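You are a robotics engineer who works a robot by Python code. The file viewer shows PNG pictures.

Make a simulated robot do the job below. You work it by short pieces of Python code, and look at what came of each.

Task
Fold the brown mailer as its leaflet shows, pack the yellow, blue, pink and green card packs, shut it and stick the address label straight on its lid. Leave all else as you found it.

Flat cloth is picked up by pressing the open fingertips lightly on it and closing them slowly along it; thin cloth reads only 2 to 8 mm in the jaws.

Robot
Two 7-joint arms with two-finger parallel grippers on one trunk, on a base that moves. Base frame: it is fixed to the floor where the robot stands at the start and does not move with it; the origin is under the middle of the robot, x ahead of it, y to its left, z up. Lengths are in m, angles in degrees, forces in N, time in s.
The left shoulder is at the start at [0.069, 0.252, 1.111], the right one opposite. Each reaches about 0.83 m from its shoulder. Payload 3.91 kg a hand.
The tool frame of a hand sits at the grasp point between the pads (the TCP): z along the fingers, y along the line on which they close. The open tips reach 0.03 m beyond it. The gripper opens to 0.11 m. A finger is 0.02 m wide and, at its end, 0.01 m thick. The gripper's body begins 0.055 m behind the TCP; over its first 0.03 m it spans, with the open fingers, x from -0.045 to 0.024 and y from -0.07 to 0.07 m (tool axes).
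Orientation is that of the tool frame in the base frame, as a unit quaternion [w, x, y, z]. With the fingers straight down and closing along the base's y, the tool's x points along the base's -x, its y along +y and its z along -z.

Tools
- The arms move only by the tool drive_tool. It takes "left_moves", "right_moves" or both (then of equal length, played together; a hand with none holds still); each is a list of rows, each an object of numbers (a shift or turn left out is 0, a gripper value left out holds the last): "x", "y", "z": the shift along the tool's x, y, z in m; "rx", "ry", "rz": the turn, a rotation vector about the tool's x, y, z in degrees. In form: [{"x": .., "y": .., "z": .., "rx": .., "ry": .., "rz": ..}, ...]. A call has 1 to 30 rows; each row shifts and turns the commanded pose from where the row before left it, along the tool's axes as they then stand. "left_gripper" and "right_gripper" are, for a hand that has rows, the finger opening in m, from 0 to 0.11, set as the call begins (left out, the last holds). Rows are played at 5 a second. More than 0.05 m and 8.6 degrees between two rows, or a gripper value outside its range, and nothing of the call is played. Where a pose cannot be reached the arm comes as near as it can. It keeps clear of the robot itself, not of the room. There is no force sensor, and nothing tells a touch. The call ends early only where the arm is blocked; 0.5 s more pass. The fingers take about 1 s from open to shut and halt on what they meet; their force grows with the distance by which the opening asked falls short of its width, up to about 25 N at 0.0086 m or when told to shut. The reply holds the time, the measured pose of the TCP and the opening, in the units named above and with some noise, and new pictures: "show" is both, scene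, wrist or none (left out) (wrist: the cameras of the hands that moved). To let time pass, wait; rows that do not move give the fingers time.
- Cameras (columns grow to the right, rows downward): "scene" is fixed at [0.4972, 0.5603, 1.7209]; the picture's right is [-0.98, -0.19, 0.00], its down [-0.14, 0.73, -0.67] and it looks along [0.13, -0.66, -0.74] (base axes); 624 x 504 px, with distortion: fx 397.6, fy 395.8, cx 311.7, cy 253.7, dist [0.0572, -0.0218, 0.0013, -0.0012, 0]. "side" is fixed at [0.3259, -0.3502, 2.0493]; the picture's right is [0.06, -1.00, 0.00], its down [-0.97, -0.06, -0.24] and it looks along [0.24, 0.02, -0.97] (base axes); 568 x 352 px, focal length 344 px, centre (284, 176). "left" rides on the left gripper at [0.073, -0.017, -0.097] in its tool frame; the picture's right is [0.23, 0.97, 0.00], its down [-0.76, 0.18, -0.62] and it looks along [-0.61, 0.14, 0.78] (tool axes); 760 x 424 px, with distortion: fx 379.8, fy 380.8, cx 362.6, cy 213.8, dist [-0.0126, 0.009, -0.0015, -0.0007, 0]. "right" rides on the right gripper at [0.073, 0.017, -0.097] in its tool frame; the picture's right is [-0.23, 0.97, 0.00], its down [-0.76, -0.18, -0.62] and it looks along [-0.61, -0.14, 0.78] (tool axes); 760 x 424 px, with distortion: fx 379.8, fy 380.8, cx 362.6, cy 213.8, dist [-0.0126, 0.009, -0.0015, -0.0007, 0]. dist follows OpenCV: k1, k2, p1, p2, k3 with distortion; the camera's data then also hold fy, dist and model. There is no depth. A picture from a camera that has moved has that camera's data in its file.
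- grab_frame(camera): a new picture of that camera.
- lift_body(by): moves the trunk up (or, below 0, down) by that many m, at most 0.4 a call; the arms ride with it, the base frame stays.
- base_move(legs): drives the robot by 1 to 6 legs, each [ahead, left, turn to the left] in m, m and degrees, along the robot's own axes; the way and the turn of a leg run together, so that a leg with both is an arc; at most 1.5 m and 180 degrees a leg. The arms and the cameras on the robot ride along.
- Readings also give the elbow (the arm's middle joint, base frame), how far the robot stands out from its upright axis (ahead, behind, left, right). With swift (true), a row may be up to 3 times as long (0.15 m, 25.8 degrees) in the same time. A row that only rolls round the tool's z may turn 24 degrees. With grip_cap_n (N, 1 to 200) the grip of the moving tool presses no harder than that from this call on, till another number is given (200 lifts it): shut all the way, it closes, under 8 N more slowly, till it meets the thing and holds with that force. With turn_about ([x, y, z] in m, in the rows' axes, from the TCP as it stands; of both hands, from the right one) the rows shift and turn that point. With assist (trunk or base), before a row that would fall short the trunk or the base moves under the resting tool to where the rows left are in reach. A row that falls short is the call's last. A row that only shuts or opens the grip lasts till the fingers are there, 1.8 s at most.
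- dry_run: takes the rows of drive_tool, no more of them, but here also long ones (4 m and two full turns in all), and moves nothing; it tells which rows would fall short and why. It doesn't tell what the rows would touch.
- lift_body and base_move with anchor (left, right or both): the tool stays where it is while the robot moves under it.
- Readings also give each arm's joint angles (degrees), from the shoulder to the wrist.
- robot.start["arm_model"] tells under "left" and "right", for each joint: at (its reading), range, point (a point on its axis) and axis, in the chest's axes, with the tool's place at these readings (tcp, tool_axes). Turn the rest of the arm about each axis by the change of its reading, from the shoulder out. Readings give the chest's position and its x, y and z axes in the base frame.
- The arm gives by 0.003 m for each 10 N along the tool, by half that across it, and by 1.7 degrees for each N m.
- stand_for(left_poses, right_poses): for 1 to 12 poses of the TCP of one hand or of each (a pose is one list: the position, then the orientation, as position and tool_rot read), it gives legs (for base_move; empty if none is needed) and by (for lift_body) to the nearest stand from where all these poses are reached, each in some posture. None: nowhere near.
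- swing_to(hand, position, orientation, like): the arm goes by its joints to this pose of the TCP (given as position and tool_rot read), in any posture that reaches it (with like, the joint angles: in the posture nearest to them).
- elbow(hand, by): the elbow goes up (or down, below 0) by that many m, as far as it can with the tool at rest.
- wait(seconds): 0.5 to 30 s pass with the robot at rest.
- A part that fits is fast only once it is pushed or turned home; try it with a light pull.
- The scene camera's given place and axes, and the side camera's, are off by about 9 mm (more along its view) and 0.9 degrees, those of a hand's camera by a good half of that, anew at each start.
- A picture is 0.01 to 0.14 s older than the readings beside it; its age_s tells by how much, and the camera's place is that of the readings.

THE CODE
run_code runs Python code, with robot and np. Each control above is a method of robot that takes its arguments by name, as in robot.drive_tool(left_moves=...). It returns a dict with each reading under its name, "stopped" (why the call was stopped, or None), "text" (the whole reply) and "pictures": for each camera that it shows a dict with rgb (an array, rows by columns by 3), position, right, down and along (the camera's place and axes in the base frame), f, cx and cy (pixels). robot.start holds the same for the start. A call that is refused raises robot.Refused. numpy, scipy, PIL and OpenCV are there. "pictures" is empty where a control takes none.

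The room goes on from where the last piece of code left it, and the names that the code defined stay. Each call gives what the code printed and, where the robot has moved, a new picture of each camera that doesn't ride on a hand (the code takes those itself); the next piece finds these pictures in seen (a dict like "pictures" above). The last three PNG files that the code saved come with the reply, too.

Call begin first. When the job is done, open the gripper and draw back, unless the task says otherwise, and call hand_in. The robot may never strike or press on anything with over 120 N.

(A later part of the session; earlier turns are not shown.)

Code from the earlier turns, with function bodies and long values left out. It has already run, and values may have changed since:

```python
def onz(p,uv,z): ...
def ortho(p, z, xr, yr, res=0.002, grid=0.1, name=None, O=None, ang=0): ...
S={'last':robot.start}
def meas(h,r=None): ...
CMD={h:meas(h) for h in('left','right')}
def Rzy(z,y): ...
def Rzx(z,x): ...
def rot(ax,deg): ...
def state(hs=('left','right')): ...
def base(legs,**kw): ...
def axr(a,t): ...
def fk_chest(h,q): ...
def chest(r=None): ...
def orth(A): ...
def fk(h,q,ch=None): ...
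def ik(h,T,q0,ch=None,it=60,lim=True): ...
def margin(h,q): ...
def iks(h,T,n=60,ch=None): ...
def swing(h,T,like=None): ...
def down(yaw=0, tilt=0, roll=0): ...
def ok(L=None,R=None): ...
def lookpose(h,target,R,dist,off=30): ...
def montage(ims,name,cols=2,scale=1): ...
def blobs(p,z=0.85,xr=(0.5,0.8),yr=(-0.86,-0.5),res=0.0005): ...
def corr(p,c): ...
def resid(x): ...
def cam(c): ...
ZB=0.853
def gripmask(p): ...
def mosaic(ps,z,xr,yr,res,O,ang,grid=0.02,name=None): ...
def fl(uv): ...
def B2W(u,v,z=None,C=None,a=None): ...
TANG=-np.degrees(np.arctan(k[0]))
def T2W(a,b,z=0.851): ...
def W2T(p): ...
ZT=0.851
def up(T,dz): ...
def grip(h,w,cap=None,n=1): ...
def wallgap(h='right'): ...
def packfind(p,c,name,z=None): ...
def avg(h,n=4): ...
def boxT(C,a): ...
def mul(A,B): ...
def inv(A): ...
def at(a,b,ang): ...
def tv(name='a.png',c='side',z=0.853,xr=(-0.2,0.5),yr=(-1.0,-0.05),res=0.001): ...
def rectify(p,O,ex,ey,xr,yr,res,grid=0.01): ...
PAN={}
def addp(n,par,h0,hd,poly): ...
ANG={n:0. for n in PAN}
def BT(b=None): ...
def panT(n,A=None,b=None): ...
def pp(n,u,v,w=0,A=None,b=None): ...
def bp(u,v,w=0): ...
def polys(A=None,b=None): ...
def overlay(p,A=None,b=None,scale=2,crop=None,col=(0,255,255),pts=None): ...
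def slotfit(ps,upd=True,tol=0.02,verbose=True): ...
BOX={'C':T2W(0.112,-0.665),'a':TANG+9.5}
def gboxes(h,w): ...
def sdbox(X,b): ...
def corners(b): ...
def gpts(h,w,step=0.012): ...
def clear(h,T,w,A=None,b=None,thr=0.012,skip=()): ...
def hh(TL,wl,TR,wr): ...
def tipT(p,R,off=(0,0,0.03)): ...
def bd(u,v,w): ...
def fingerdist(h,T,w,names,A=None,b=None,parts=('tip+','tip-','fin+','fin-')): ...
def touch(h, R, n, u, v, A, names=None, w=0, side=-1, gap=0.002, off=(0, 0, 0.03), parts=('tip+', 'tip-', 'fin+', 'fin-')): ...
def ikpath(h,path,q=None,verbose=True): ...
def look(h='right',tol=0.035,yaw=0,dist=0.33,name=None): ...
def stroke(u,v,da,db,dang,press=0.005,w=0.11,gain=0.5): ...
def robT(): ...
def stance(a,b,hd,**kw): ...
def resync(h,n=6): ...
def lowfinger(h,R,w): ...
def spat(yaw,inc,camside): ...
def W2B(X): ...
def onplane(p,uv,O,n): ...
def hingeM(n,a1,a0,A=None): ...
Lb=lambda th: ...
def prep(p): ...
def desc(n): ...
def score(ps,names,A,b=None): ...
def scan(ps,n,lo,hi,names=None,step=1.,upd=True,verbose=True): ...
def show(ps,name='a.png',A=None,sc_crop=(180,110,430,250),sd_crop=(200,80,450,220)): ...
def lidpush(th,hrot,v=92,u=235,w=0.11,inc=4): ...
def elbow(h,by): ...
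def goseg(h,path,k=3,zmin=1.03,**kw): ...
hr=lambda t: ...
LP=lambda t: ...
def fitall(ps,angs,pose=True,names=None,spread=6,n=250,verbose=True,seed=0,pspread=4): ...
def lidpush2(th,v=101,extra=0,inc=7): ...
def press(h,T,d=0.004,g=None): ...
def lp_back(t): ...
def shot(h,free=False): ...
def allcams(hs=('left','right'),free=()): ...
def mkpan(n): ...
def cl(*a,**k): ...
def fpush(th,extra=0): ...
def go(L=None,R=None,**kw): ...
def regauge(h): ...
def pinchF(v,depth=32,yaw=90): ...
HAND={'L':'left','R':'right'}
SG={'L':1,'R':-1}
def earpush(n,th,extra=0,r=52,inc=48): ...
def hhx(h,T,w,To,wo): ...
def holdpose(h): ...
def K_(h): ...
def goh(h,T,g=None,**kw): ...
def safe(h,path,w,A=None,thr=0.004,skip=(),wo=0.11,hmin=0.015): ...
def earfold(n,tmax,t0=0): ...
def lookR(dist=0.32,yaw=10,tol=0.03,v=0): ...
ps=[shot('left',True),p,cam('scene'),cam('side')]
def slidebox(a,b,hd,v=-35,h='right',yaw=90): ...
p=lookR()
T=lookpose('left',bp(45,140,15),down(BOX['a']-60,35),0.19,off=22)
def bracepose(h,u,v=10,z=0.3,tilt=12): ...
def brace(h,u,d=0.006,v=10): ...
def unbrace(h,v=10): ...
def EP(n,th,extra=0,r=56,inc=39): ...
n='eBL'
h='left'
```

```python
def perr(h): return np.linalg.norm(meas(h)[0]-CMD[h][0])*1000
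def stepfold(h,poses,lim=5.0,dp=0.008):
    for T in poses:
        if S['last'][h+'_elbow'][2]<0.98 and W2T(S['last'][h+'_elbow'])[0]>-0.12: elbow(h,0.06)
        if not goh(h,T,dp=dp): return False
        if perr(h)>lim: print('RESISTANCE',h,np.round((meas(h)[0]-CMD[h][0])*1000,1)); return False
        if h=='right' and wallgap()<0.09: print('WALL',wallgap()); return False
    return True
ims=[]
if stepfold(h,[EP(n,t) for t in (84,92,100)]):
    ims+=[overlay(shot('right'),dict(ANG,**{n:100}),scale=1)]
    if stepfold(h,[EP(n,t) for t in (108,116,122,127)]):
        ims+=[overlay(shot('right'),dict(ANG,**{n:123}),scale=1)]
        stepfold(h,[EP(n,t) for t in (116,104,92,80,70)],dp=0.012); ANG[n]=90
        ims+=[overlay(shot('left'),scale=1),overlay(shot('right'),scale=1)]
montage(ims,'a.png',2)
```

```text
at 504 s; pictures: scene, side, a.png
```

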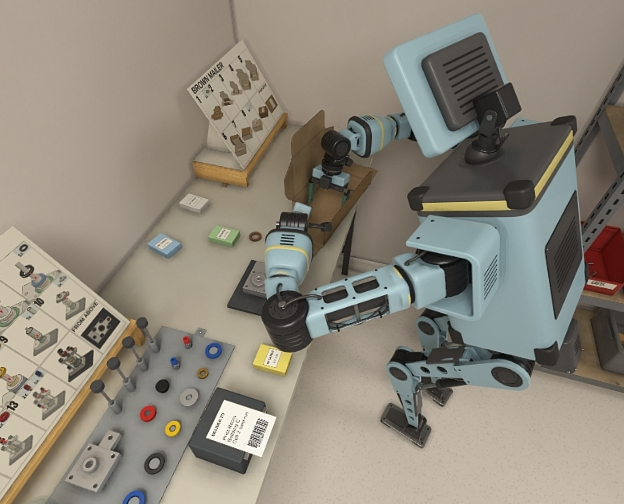

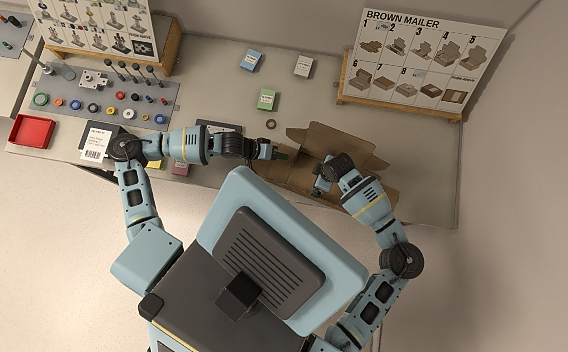

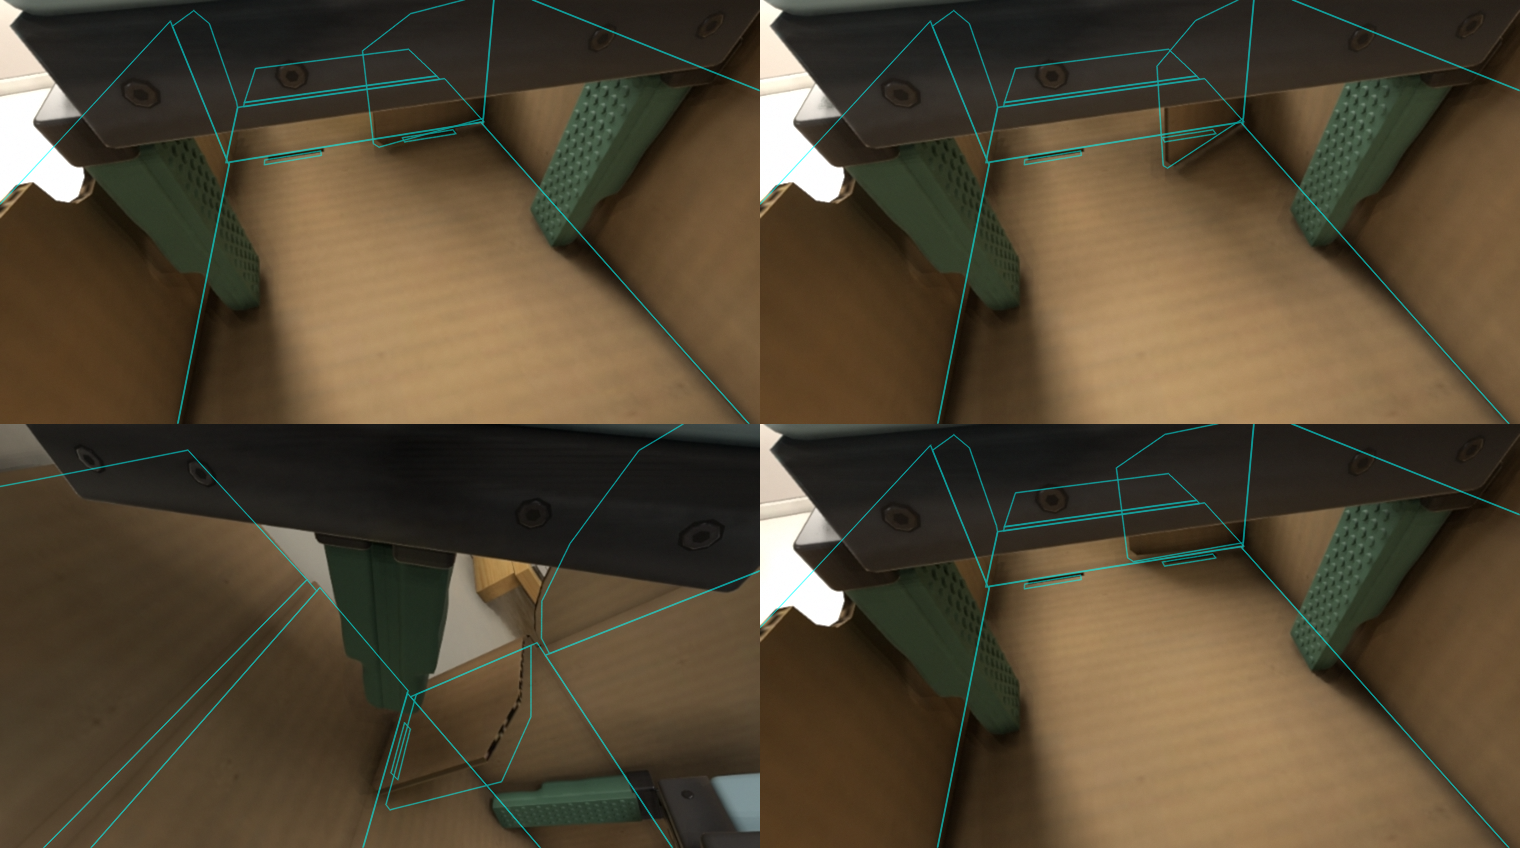

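```python
for k in PAN:
    if PAN[k]['par']: PAN[k]['h0'][2]=-0.0015
def fingerdist(h,T,w,names,A=None,b=None,parts=('tip+','tip-','fin+','fin-')):
    B=gboxes(h,w); Ti=inv(T); d=1
    for n in names:
        M=mul(Ti,panT(n,A,b)); X=PAN[n]['pts']@M[1].T+M[0]
        for k in parts: d=min(d,sdbox(X,B[k]).min())
    return d
ANG.update(eBL=87,back=89.5)
def rebrace(h,u,v=10,d=0.006):
    goh(h,up(CMD[h],d+0.003),dp=0.003); goh(h,bracepose(h,u,v,3),dp=0.003); goh(h,bracepose(h,u,v,0.3-d*1000),dp=0.003)
def earin(n,t0,tmax,entry=True):
    h=HAND[n[-1]]; T0=EP(n,t0,0.012); pre=(T0[0]-T0[1][:,2]*0.06+[0,0,0.02],T0[1]); T=CMD[h]
    w=[(T[0]-T[1][:,2]*0.05+[0,0,0.06],T[1]),up(pre,0.06),pre,T0] if entry else [T0]
    if not safe(h,w,0): return False
    if entry: goh(h,w[:2],0.0); goh(h,w[2:],dp=0.015)
    else: goh(h,w,dp=0.015)
    if not stepfold(h,[EP(n,t) for t in list(np.arange(t0,tmax-5,11))+[tmax]]): return False
    stepfold(h,[EP(n,t) for t in (tmax-12,tmax-25,tmax-40,tmax-56)],dp=0.012); ANG[n]=tmax-40; return True
rebrace('right',-4)
print([ (cl('left',EP('eFL',t),0,dict(ANG,eFL=t),skip=('eFL',)),hhx('left',EP('eFL',t),0,CMD['right'],0.11)[0]) for t in(0,60,90,130)])
earin('eFL',0,129)
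montage([overlay(shot('left'),scale=1),overlay(shot('right'),scale=1)],'a.png',2)
```

```text
[([], np.float64(0.131)), ([], np.float64(0.111)), ([], np.float64(0.084)), ([], np.float64(0.056))]
at 526 s; pictures: scene, side, a.png
```

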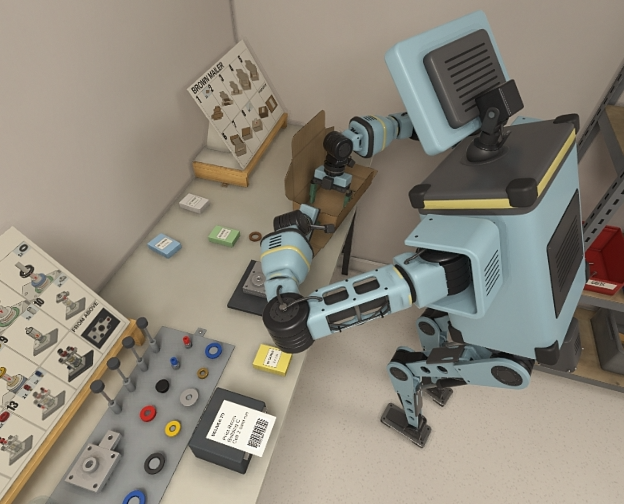

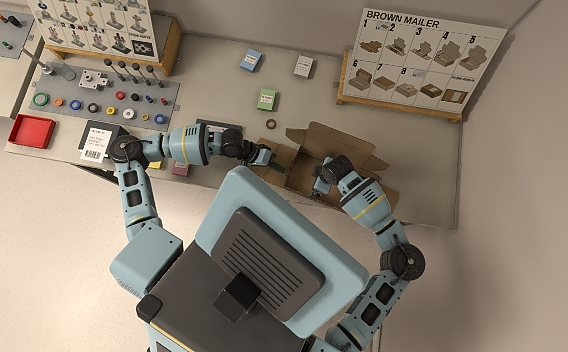

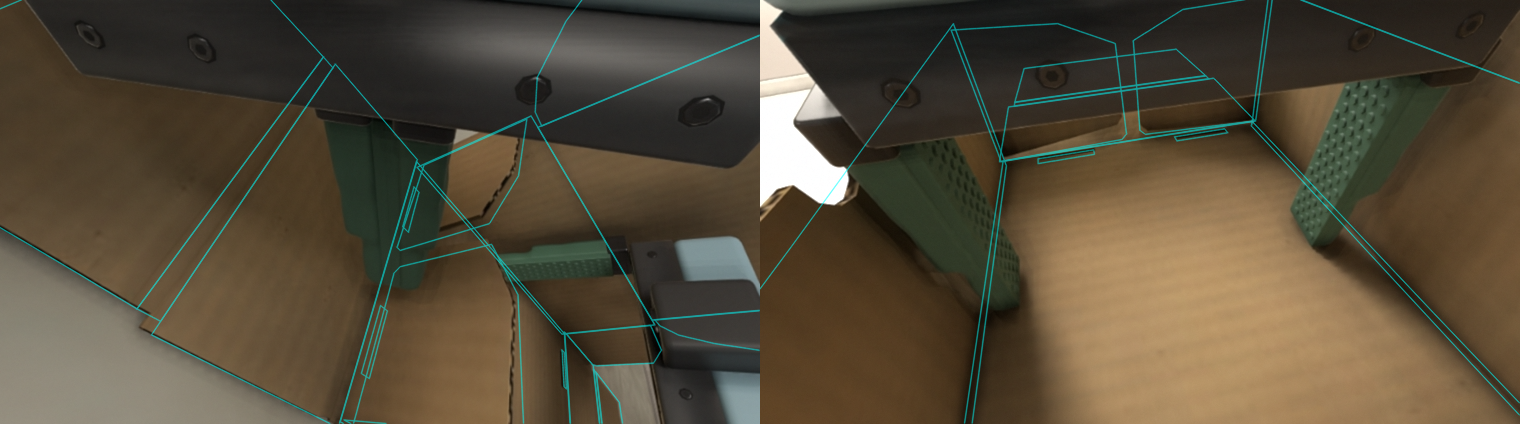

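```python
T=CMD['left']; goh('left',[(T[0]-T[1][:,2]*0.05+[0,0,0.06],T[1]),(T2W(0.08,-0.2,1.06),down(TANG-50,20))])
unbrace('right')
def topview(h,u,v,yaw,z=0.068,dist=0.27,off=17,tilt=-12):
    T=lookpose(h,bp(u,v,0),down(BOX['a']+yaw,tilt),dist,off=off)
    if not safe(h,[T],0.11,thr=0.008): return None
    goh(h,T,0.11); return shot(h,True)
def oview(p,z,ur,vr,res=0.0003,grid=0.01):
    return ortho(p,ZB+z,ur,vr,res,grid=grid,O=BOX['C'],ang=BOX['a'])
p=lookR(); 
goh('right',(T2W(0.02,-0.66,1.06),down(BOX['a']+10,5)))
pl=topview('left',-10,112,-60,dist=0.29,tilt=-2,off=18)
if pl is not None:
    print(W2B(pl['position'])); slotfit([pl],upd=False)
    montage([overlay(pl,scale=1.3),rectify(pl,bp(0,0,67),bd(0,-1,0),bd(-1,0,0),(-0.16,-0.07),(-0.09,0.09),0.00033)],'a.png',2)
```

```text
slots 3 shift mm [-0.2  2.3] turn -0.33 res 0.3 table [ 0.0879 -0.4687] -12.77
[-73.3829 165.1828 275.6688]
slots 2 shift mm [2.3 1. ] turn -0.23 res 0.1 table [ 0.0879 -0.4687] -12.77
at 540 s; pictures: scene, side, a.png
```

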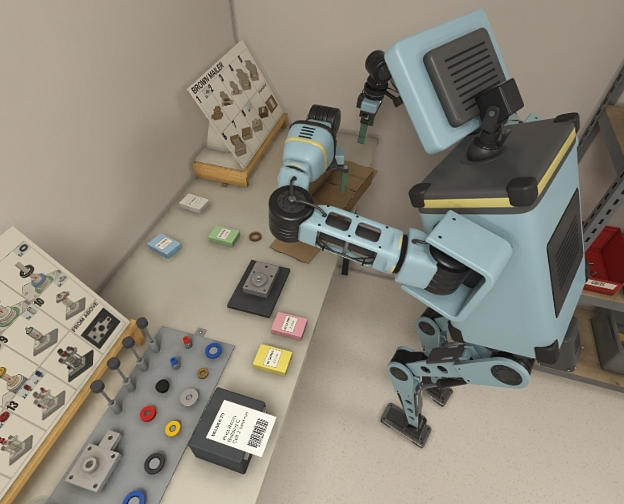

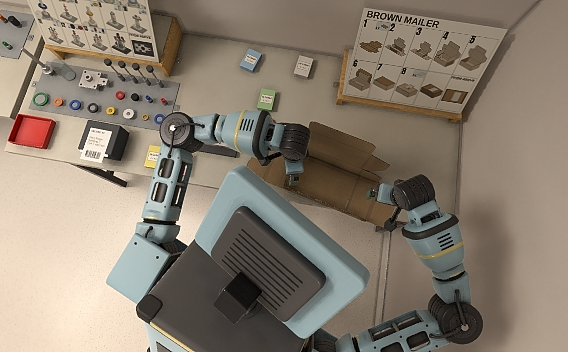

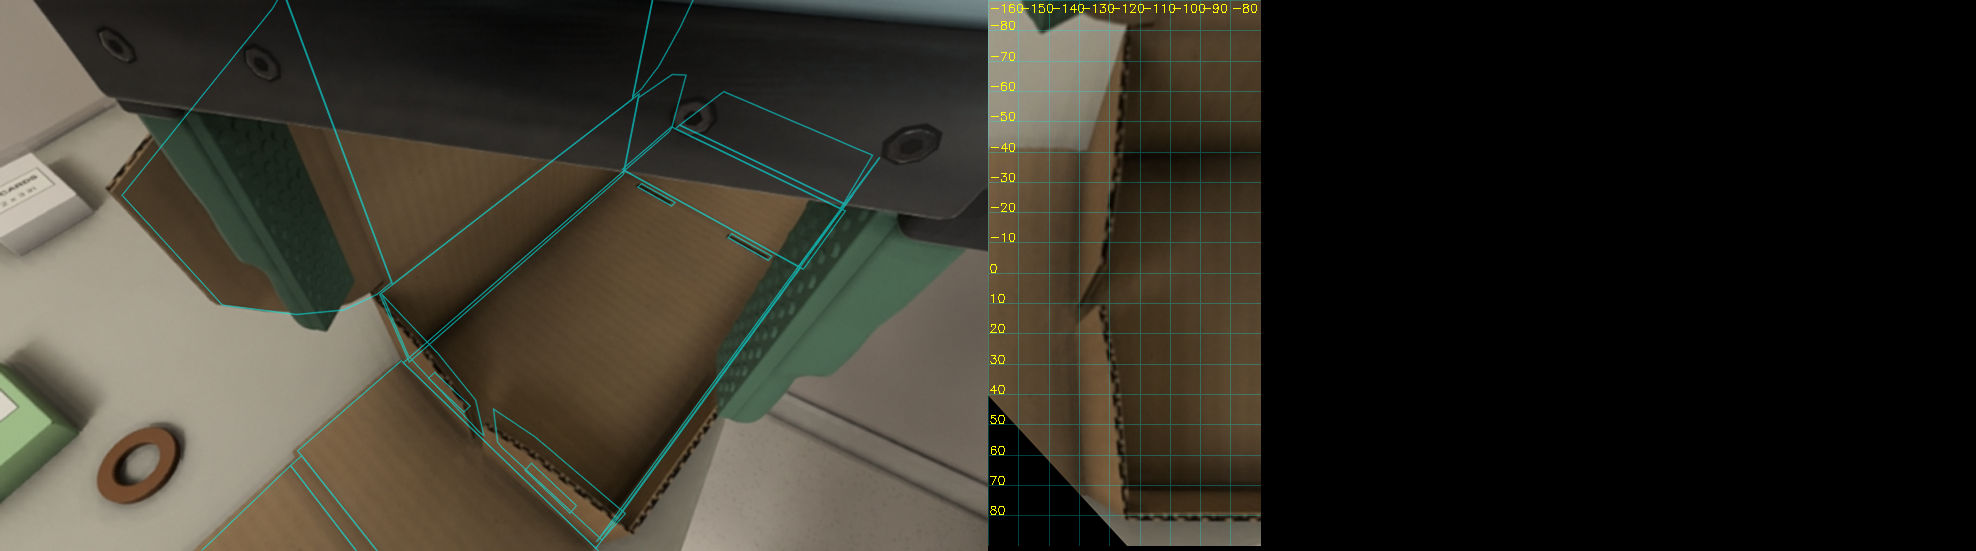

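```python
ANG.update(eBL=85.7,eFL=84.5,front=85,back=87.5,lid=2)
regauge('left'); regauge('right'); pl=shot('left',True); slotfit([pl],upd=False)
print([ (cl('right',EP(n,t),0,dict(ANG,**{n:t}),skip=(n,)),hhx('right',EP(n,t),0,bracepose('left',2),0.11)[0]) for n in('eBR','eFR') for t in(0,30,60,90,130)])
if brace('left',2):
    goh('right',(T2W(0.05,-0.72,1.03),down(BOX['a']+30,10)),0.0); print(wallgap())
    earin('eBR',0,131); print(wallgap())
    montage([overlay(shot('left'),scale=1),overlay(shot('right'),scale=1)],'a.png',2)
```

```text
regauge left 25 [-0.8 -0.   0.9] [0.04 0.17 0.01]
regauge right 25 [0.5 0.9 0.1] [-0.    0.   -0.08]
slots 2 shift mm [ 1.2 -0.2] turn 0.0 res 0.2 table [ 0.0879 -0.4687] -12.77
[([], np.float64(0.134)), ([], np.float64(0.131)), ([], np.float64(0.114)), ([], np.float64(0.087)), ([], np.float64(0.054)), ([], np.float64(0.135)), ([], np.float64(0.13)), ([], np.float64(0.112)), ([], np.float64(0.085)), ([], np.float64(0.057))]
left p [ 0.6033 -0.4898  0.8849] err mm [-0.4 -0.1  6.1] deg [-0.1  0.  -0.1] w 0.1097 q [110.0, 10.3, -84.8, 80.5, 83.5, -80.2, -13.0] elb [0.6232, -0.1431, 1.0643]
0.134
NOT CLEAR [('wrist', 'wall', 2.1)]
0.134
at 549 s; pictures: scene, side, a.png
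```

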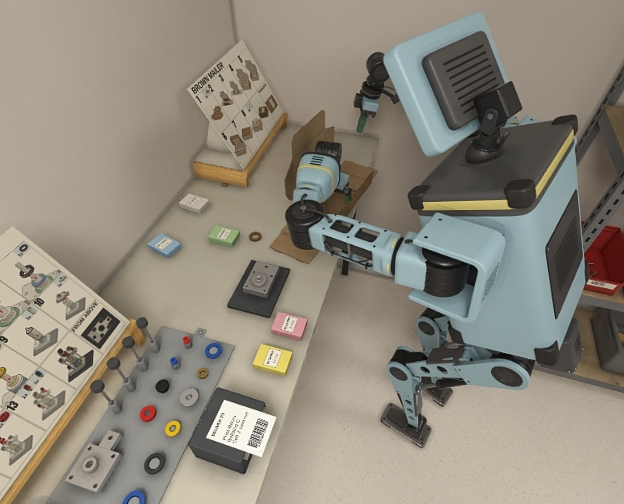

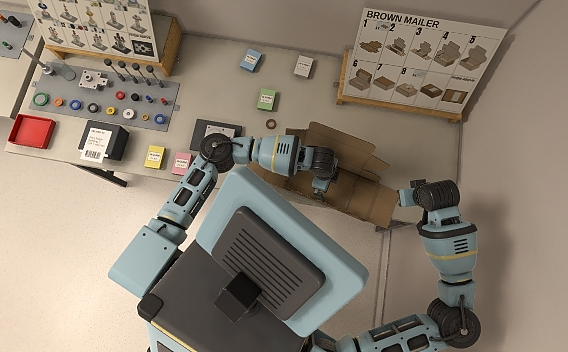

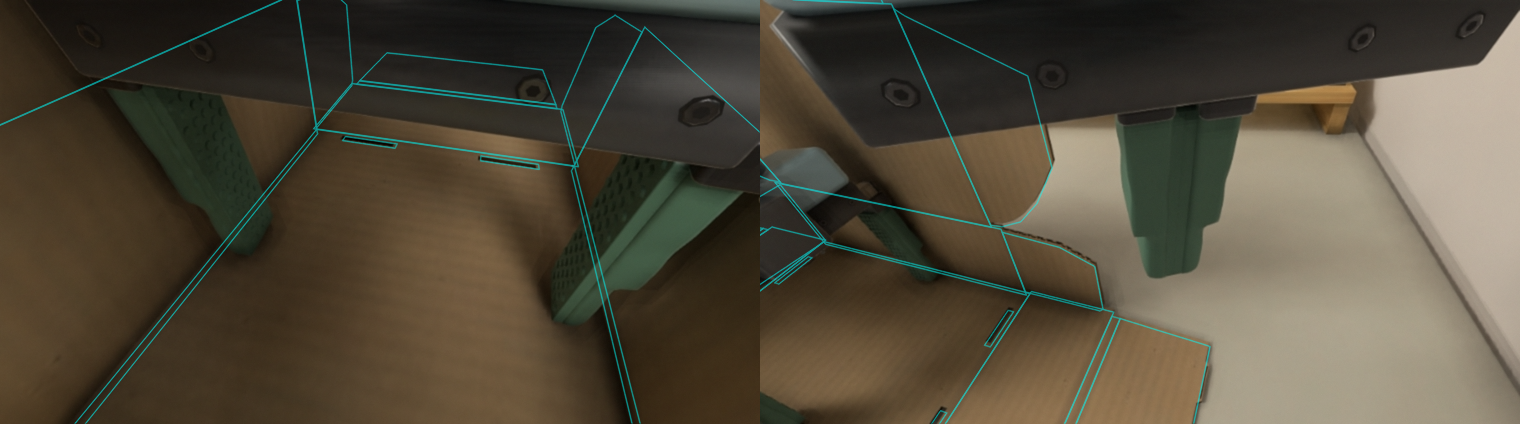

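```python
p=shot('right',True); print(W2T(onz(p,fl((606,137)),ZT)),W2T(onz(p,fl((759,343)),ZT)))
def earin(n,t0,tmax,w=None):
    h=HAND[n[-1]]; T0=EP(n,t0,0.012); w=(w or [])+[T0]
    if not safe(h,w,0): return False
    if not stepfold(h,w,dp=0.02,lim=6): return False
    if not stepfold(h,[EP(n,t) for t in list(np.arange(t0,tmax-5,11))+[tmax]]): return False
    stepfold(h,[EP(n,t) for t in (tmax-12,tmax-25,tmax-40,tmax-56)],dp=0.012); ANG[n]=tmax-43; return True
T0=EP('eBR',0,0.012); Rv=rot(bd(1,0,0),-20)@T0[1]
if Rv[2,2]>T0[1][2,2]: Rv=rot(bd(1,0,0),20)@T0[1]
w=[tipT(bp(100,-225,90),Rv),(T0[0]+bd(0.008,-0.015,0.02),T0[1])]
for T in w+[T0]: print(cl('right',T,0,thr=0.06,skip=tuple(PAN)+('table',)))
earin('eBR',0,131,w); print(wallgap())
montage([overlay(shot('left'),scale=1),overlay(shot('right'),scale=1)],'a.png',2)
```

```text
[ 0.3894 -0.9503  0.851 ] [ 0.1116 -0.964   0.851 ]
[('wrist', 'wall', 51.3)]
[('wrist', 'wall', 31.2)]
[('wrist', 'wall', 47.6)]
0.125
at 571 s; pictures: scene, side, a.png
```

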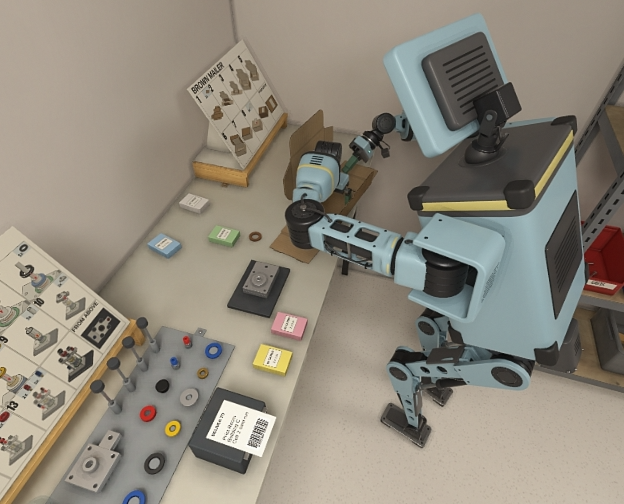

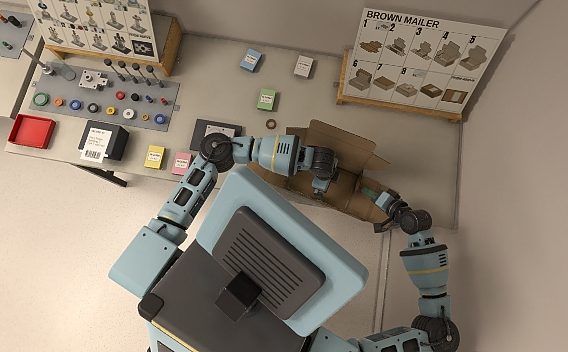

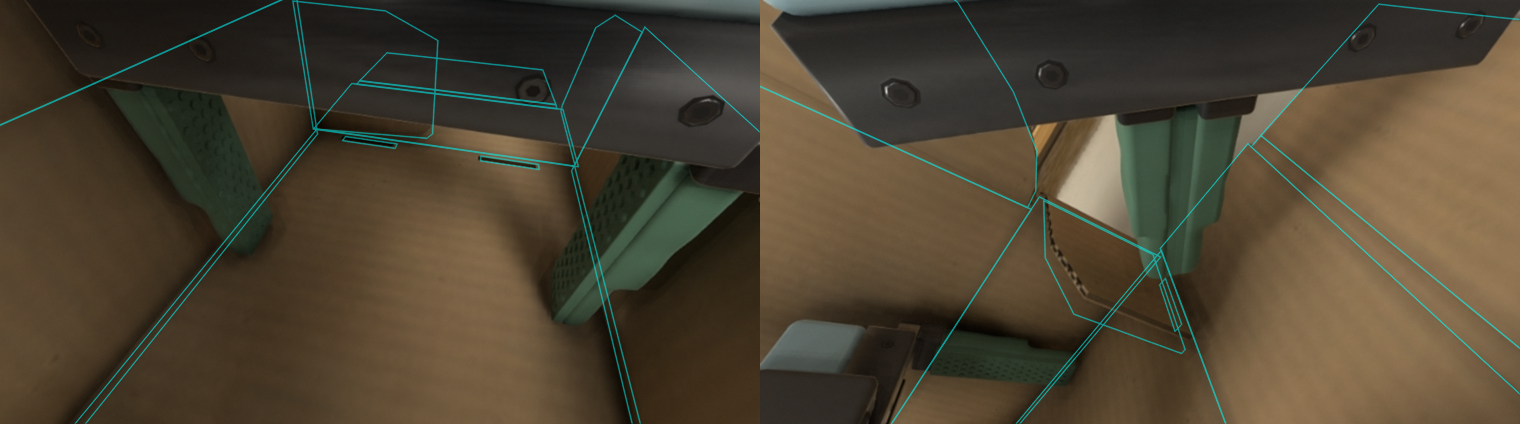

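```python
n='eBR'; h='right'
stepfold(h,[EP(n,t) for t in (90,105,118,128,136)]); stepfold(h,[EP(n,t) for t in (124,110,95,78)],dp=0.012); ANG[n]=86
rebrace('left',-1.5)
T=CMD[h]; T0=EP('eFR',0,0.012)
w=[(T[0]+bd(0,-0.025,0.075),T[1]),(T0[0]+bd(-0.005,-0.005,0.085),T0[1])]
earin('eFR',0,135,w); print(wallgap())
montage([overlay(shot('left'),scale=1),overlay(shot('right'),scale=1)],'a.png',2)
```

```text
0.122
at 600 s; pictures: scene, side, a.png
```

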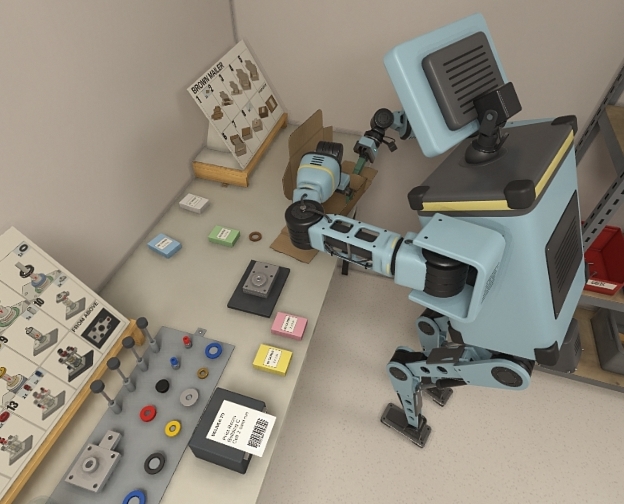

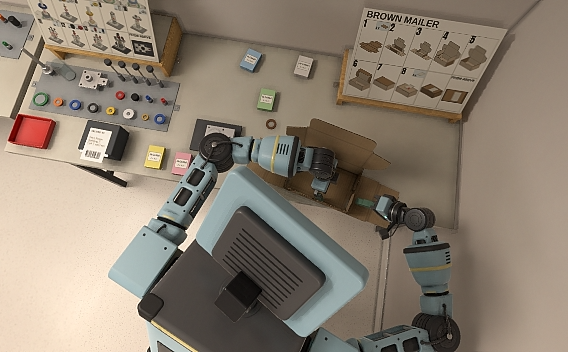

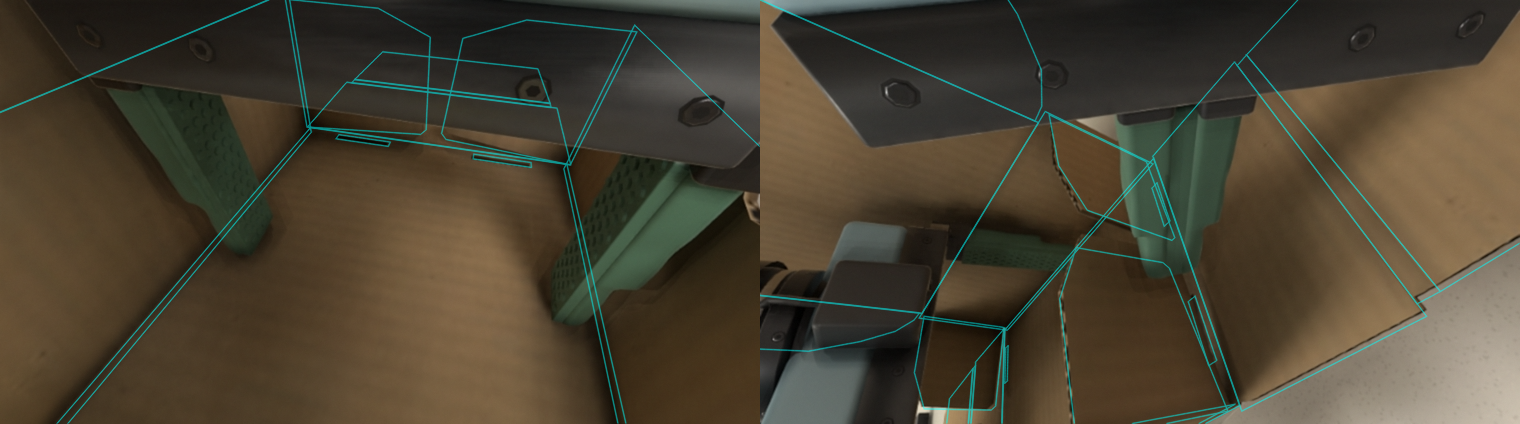

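```python
T=CMD['right']; goh('right',(T[0]+bd(0,-0.02,0.09),rot(bd(1,0,0),0)@T[1]))
pr=topview('right',-10,-140,50,dist=0.29,tilt=0,off=18)
if pr is not None:
    print(W2B(pr['position'])); slotfit([pr],upd=False)
    montage([overlay(pr,scale=1.3),rectify(pr,bp(0,0,67),bd(-1,0,0),bd(0,1,0),(-0.1,0.1),(-0.14,-0.085),0.0002)],'a.png',1)
print(wallgap())
```

```text
[ -94.9603 -188.2249  274.4271]
too few slots [] []
0.17
at 605 s; pictures: scene, side, a.png
```

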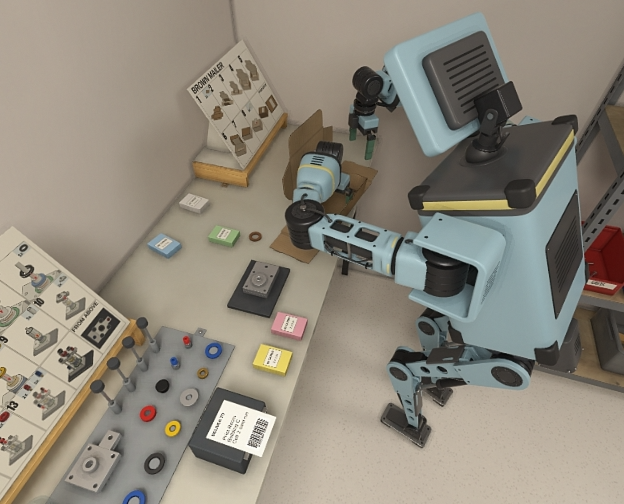

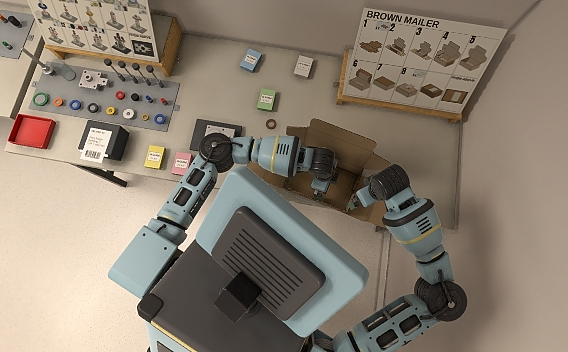

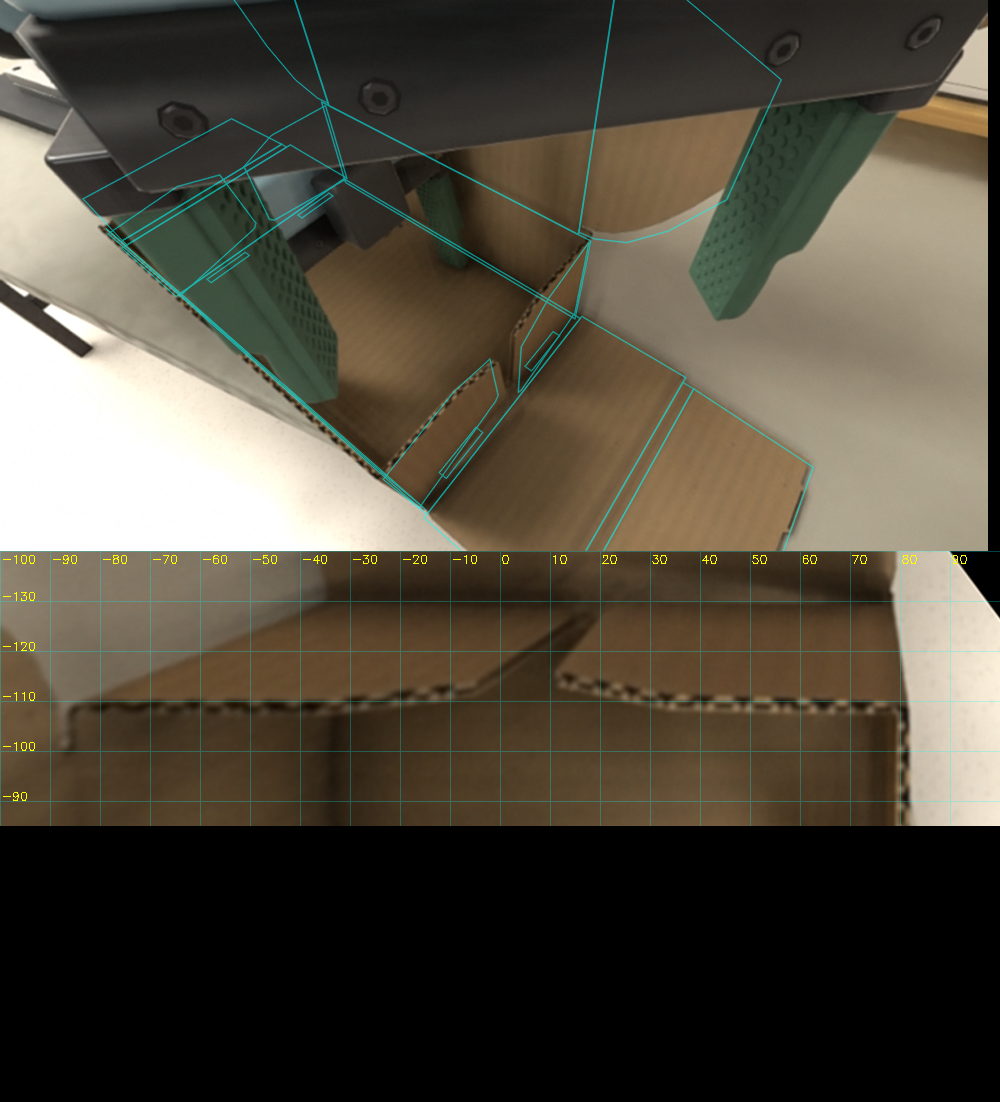

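```python
ANG.update(eBR=90,eFR=89,front=85,back=85.5,lid=2)
goh('left',up(CMD['left'],0.014),dp=0.004); goh('left',bracepose('left',0,-55,12),0.10,dp=0.01); print(cl('left',CMD['left'],0.10))
goh('left',bracepose('left',0,-55,4),dp=0.004); goh('left',bracepose('left',0,-55,0.3-6),dp=0.003,quiet=False)
def sidelift(s,th,extra=0,tilt=62,r=128,u=-50):
    sg=SG[s]; h=HAND[s]; bend=min(th*0.3,9); A=dict(ANG,**{'side'+s:th,'sp'+s:bend,'in'+s:bend*0.8})
    R=down(BOX['a']-sg*8,tilt); T=touch(h,R,'in'+s,u,sg*(116+r),A,['in'+s],gap=0.003); return (T[0]-panT('in'+s,A)[1][:,2]*extra,T[1]),A
s='R'; h='right'
for th in (0,20,45,70,92):
    T,A=sidelift(s,th); print(th,W2B(T[0]),[c for c in cl(h,T,0,A) if c[1]!='inR' or c[0][:3] not in('tip','fin')],hhx(h,T,0,CMD['left'],0.1)[0])
T0=sidelift(s,0,0.008)[0]; pre=(T0[0]+bd(-0.04,0,0),T0[1])
way=[tipT(bp(-105,-235,90),down(BOX['a']+15,35)),up(pre,0.04),pre,T0]
ikpath(h,way+[sidelift(s,t)[0] for t in(30,60,92)]); print(safe(h,way,0))
```

```text
[('fin-', 'front', 10.9), ('fin+', 'back', 10.6), ('car+', 'lid', 10.9), ('body', 'lid', 9.3)]
left p [ 0.6223 -0.4273  0.8842] err mm [-1.3  0.4  5.4] deg [-0.4 -0.  -0.2] w 0.0997 q [110.3, 21.7, -85.2, 91.5, 84.7, -79.8, -13.2] elb [0.6444, -0.0827, 1.0609]
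0 [ -76.2306 -247.6865  -13.9237] [('tip+', 'table', 9.1), ('tip-', 'table', 9.9)] 0.209
20 [ -76.2306 -249.9996   41.3532] [] 0.208
45 [ -76.2306 -219.0202  100.6266] [] 0.189
70 [ -76.2306 -163.9692  134.9249] [] 0.147
92 [ -76.2306 -112.7999  141.9096] [] 0.105
True [108.  77. -75. 138.  69. -68.  42.] elbow [-0.44 -0.86  1.1 ]
True [ 81.  80. -86. 140.  -7. -46.  85.] elbow [-0.48 -0.85  1.06]
True [ 77.  77. -88. 135. -16. -45.  91.] elbow [-0.47 -0.85  1.04]
True [ 80.  73. -87. 129. -10. -43.  87.] elbow [-0.44 -0.85  1.03]
True [ 93.  77. -84. 138.  12. -48.  75.] elbow [-0.45 -0.85  1.07]
True [100.  68. -80. 144.  22. -63.  73.] elbow [-0.4  -0.85  1.07]
False [103.  51. -80. 144.  22. -81.  77.] elbow [-0.3  -0.83  1.05]
True
at 609 s; pictures: scene, side
```

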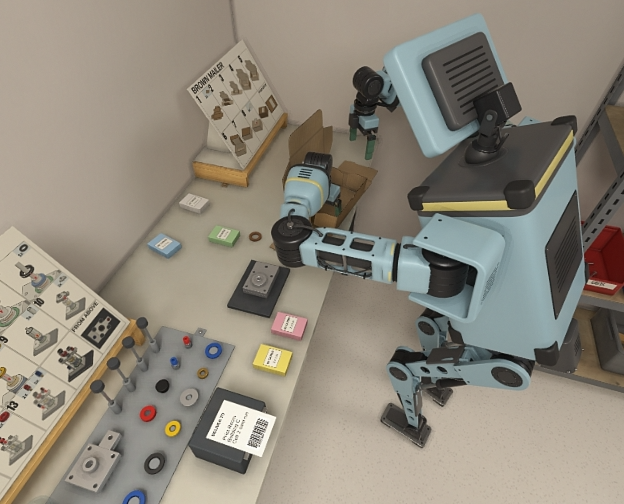

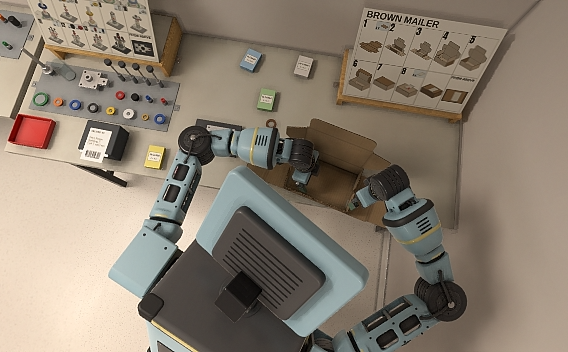

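```python
def Rside(sg,tilt,roll,yaw=0):
    z=bd(np.sin(np.radians(tilt)),-sg*np.cos(np.radians(tilt))*np.sin(np.radians(roll)),-np.cos(np.radians(tilt))*np.cos(np.radians(roll)))
    return rot([0,0,1],yaw)@Rzy(z,bd(0,np.cos(np.radians(roll)),-sg*np.sin(np.radians(roll))*0.6))
def sidelift(s,th,extra=0,r=128):
    sg=SG[s]; h=HAND[s]; bend=min(th*0.3,9); A=dict(ANG,**{'side'+s:th,'sp'+s:bend,'in'+s:bend*0.8})
    tilt=np.interp(th,[0,15,45,80],[62,58,35,0]); roll=np.interp(th,[0,40,60,90],[0,40,32,15]); u=np.interp(th,[0,25,60,85],[-50,-50,-30,0])
    R=Rside(sg,tilt,roll,-sg*np.interp(th,[0,30],[8,0])); T=touch(h,R,'in'+s,u,sg*(116+r),A,['in'+s],gap=0.003); return (T[0]-panT('in'+s,A)[1][:,2]*extra,T[1]),A
LTH=[0,8,16,24,32,40,48,56,64,72,80,88]
for th in LTH[::2]+[88]:
    T,A=sidelift(s,th); print(th,W2B(T[0]),[c for c in cl(h,T,0,A) if c[1]!='inR' or c[0][:3] not in('tip','fin')],hhx(h,T,0,CMD['left'],0.1)[0])
T0=sidelift(s,0,0.008)[0]; pre=(T0[0]+bd(-0.04,0,0),T0[1])
way=[tipT(bp(-80,-235,70),down(BOX['a']+10,30)),tipT(bp(-92,-243,25),T0[1]),pre,T0]
ikpath(h,way+[sidelift(s,t)[0] for t in(24,48,72,88)]); print(safe(h,way,0),ok(R=way+[sidelift(s,t)[0] for t in LTH]))
```

```text
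0 [ -76.2306 -247.6865  -13.9237] [('tip+', 'table', 9.1), ('tip-', 'table', 9.9)] 0.209
16 [ -74.8815 -255.121    29.0828] [] 0.224
32 [ -67.2009 -243.4041   80.3315] [] 0.226
48 [ -52.7547 -215.8067  116.8376] [] 0.209
64 [ -33.4691 -183.32    141.2411] [] 0.18
80 [  -6.    -143.944  154.197] [] 0.138
88 [   0.     -123.7611  156.1195] [] 0.112
True [109.  70. -78. 132.  68. -73.  47.] elbow [-0.4  -0.86  1.09]
True [ 84.  82. -85. 142.  -2. -46.  83.] elbow [-0.48 -0.85  1.07]
True [ 77.  77. -89. 135. -16. -45.  91.] elbow [-0.47 -0.85  1.04]
True [ 81.  73. -88. 129. -10. -43.  87.] elbow [-0.44 -0.85  1.03]
True [ 98.  80. -87. 131.  36. -34.  72.] elbow [-0.46 -0.85  1.08]
True [113.  72. -85. 121.  91. -43.  43.] elbow [-0.42 -0.86  1.1 ]
True [123.  50. -85. 100. 107. -75.  43.] elbow [-0.29 -0.83  1.13]
True [127.  36. -88.  89. 108. -85.  46.] elbow [-0.22 -0.78  1.15]
True True
at 609 s; pictures: scene, side
```

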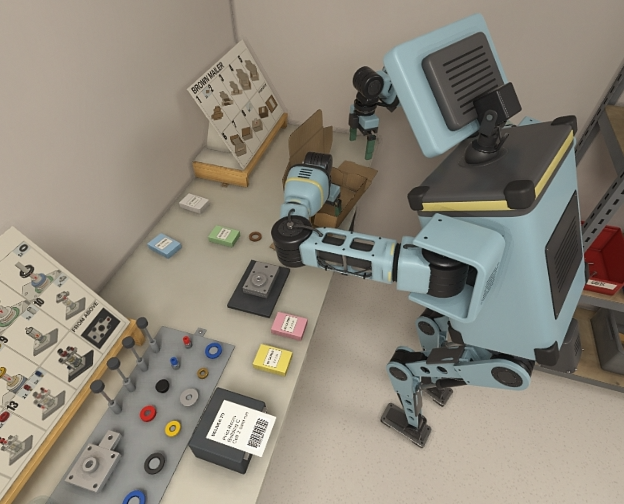

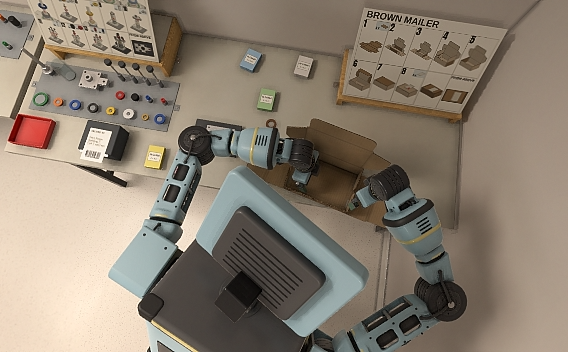

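```python
def stepfold(h,poses,lim=5.5,dp=0.008):
    for T in poses:
        if S['last'][h+'_elbow'][2]<0.98 and W2T(S['last'][h+'_elbow'])[0]>-0.12: elbow(h,0.06)
        if not goh(h,T,dp=dp): return False
        if perr(h)>lim: print('RESISTANCE',h,np.round((meas(h)[0]-CMD[h][0])*1000,1)); return False
        if h=='right' and wallgap()<0.083: print('WALL',wallgap()); return False
    return True
goh(h,way[0],0.0); print(wallgap()); ims=[]
if stepfold(h,way[1:],dp=0.012):
    print(wallgap()); ims.append(overlay(shot(h,True),scale=1))
    if stepfold(h,[sidelift(s,t)[0] for t in LTH[:6]],dp=0.012):
        ims.append(overlay(shot(h,True),sidelift(s,40)[1],scale=1))
        if stepfold(h,[sidelift(s,t)[0] for t in LTH[6:]],dp=0.012):
            A=sidelift(s,88)[1]; ims.append(overlay(shot(h,True),A,scale=1)); ims.append(overlay(shot('left'),A,scale=1))
montage(ims,'a.png',2)
```

```text
0.095
0.101
at 627 s; pictures: scene, side, a.png
```

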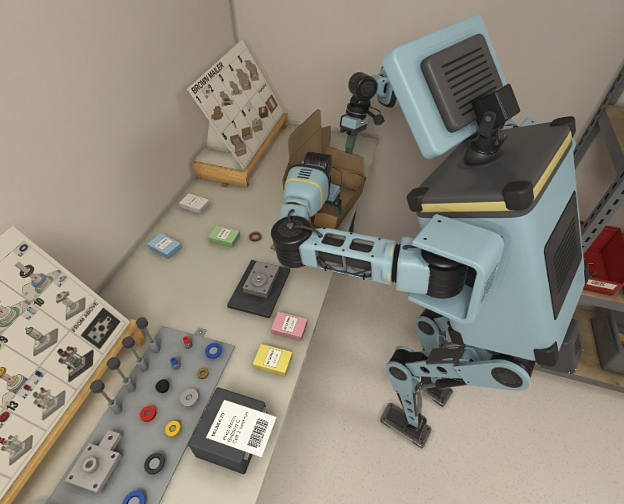

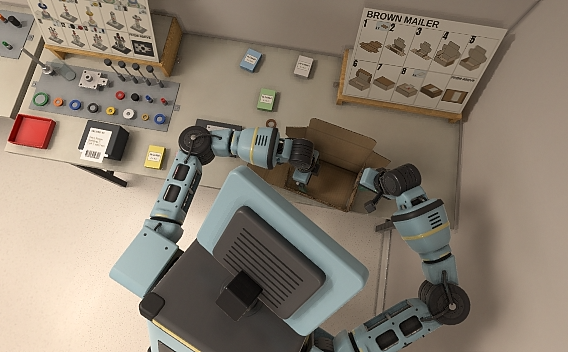

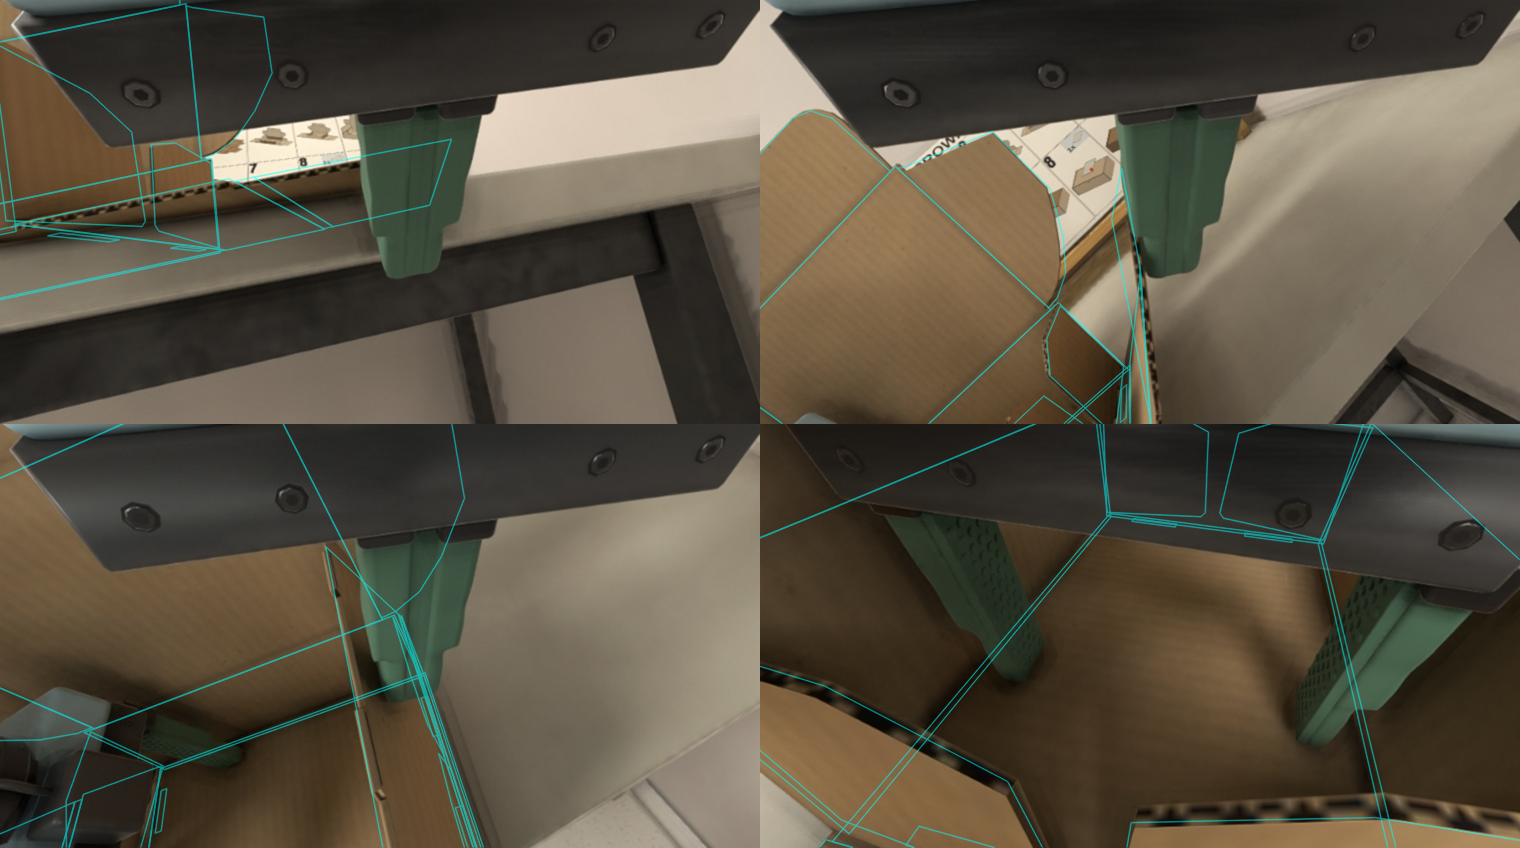

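```python
def rollA(s,th,side=90):
    sp=min(th*0.62,90) if th<150 else 90; return dict(ANG,**{'side'+s:side,'sp'+s:sp,'in'+s:th-sp})
def rollpose(s,th,w,rho,rc):
    sg=SG[s]; h=HAND[s]; A=rollA(s,th); R=Rside(sg,0,0); R=rot(bd(1,0,0),-sg*rho)@R
    f='+' if s=='R' else '-'; off=np.array([0,-sg*(w/2+0.0047),0.03])
    T=touch(h,R,'in'+s,0,sg*(197+rc),A,['in'+s],w=w,gap=0.003,off=off,parts=('tip'+f,'fin'+f)); return T,A
def outergap(s,T,w,A):
    f='-' if s=='R' else '+'; return round((fingerdist(HAND[s],T,w,['side'+s,'sp'+s],A,parts=('tip'+f,'fin'+f))-0.003)*1000,1)
print(W2B(rollpose(s,30,0.064,15,52)[0][1][:,2]+BT()[0]))
for th,w,rho,rc in [(15,.064,15,52),(30,.064,15,52),(45,.064,15,52),(60,.064,15,51),(70,.064,15,50),(80,.064,15,50),(90,.064,14,50),(100,.064,12,52),(110,.064,10,56),(120,.060,7,58),(135,.05,3,57)]:
    T,A=rollpose(s,th,w,rho,rc); print(th,np.round(W2B(T[0]),1),'outer gap',outergap(s,T,w,A),[c for c in cl(h,T,w,A,thr=0.008) if c[0][:3] not in('tip','fin')],hhx(h,T,w,CMD['left'],0.1)[0])
```

```text
[  -0.      258.819  -965.9258]
15 [  -0.  -149.9  150.5] outer gap 65.7 [] 0.127
30 [  -0.  -134.9  145.9] outer gap 51.6 [] 0.111
45 [   0.  -121.9  137.7] outer gap 37.5 [] 0.097
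60 [  -0.  -112.1  125.2] outer gap 22.8 [] 0.085
70 [  -0.  -108.   115.8] outer gap 14.7 [] 0.079
80 [  -0.  -105.   107.1] outer gap 10.2 [] 0.076
90 [  -0.  -103.1   99.4] outer gap 9.4 [] 0.074
100 [  -0.  -100.2   91.4] outer gap 7.8 [] 0.073
110 [ -0.  -97.   82.6] outer gap 5.8 [] 0.067
120 [ -0.  -95.1  74.5] outer gap 3.8 [] 0.06
135 [ -0.  -96.5  64.9] outer gap 2.4 [] 0.054
at 627 s; pictures: none, as the robot has not moved
```

```python
T=CMD[h]; goh(h,(T[0]+bd(0,-0.036,0),T[1]),dp=0.008); grip(h,0.066)
seq=[(15,15,52),(25,15,52),(35,15,52),(45,15,52),(55,15,51),(65,15,50),(73,15,50),(80,15,50)]
ims=[]
if stepfold(h,[rollpose(s,th,0.066,rho,rc)[0] for th,rho,rc in seq[:5]]):
    ims.append(overlay(shot(h),rollA(s,55),scale=1))
    if stepfold(h,[rollpose(s,th,0.066,rho,rc)[0] for th,rho,rc in seq[5:]]): ims.append(overlay(shot(h),rollA(s,80),scale=1))
montage(ims,'a.png',2); state((h,))
```

```text
right width 0.0656 
right p [ 0.5709 -0.5773  0.9608] err mm [-0.1 -1.7  1. ] deg [0.2 0.3 0.1] w 0.0658 q [123.8, 34.2, -91.5, 90.2, 104.4, -80.2, 47.4] elb [0.274, -0.7494, 1.13]
at 638 s; pictures: scene, side, a.png
```

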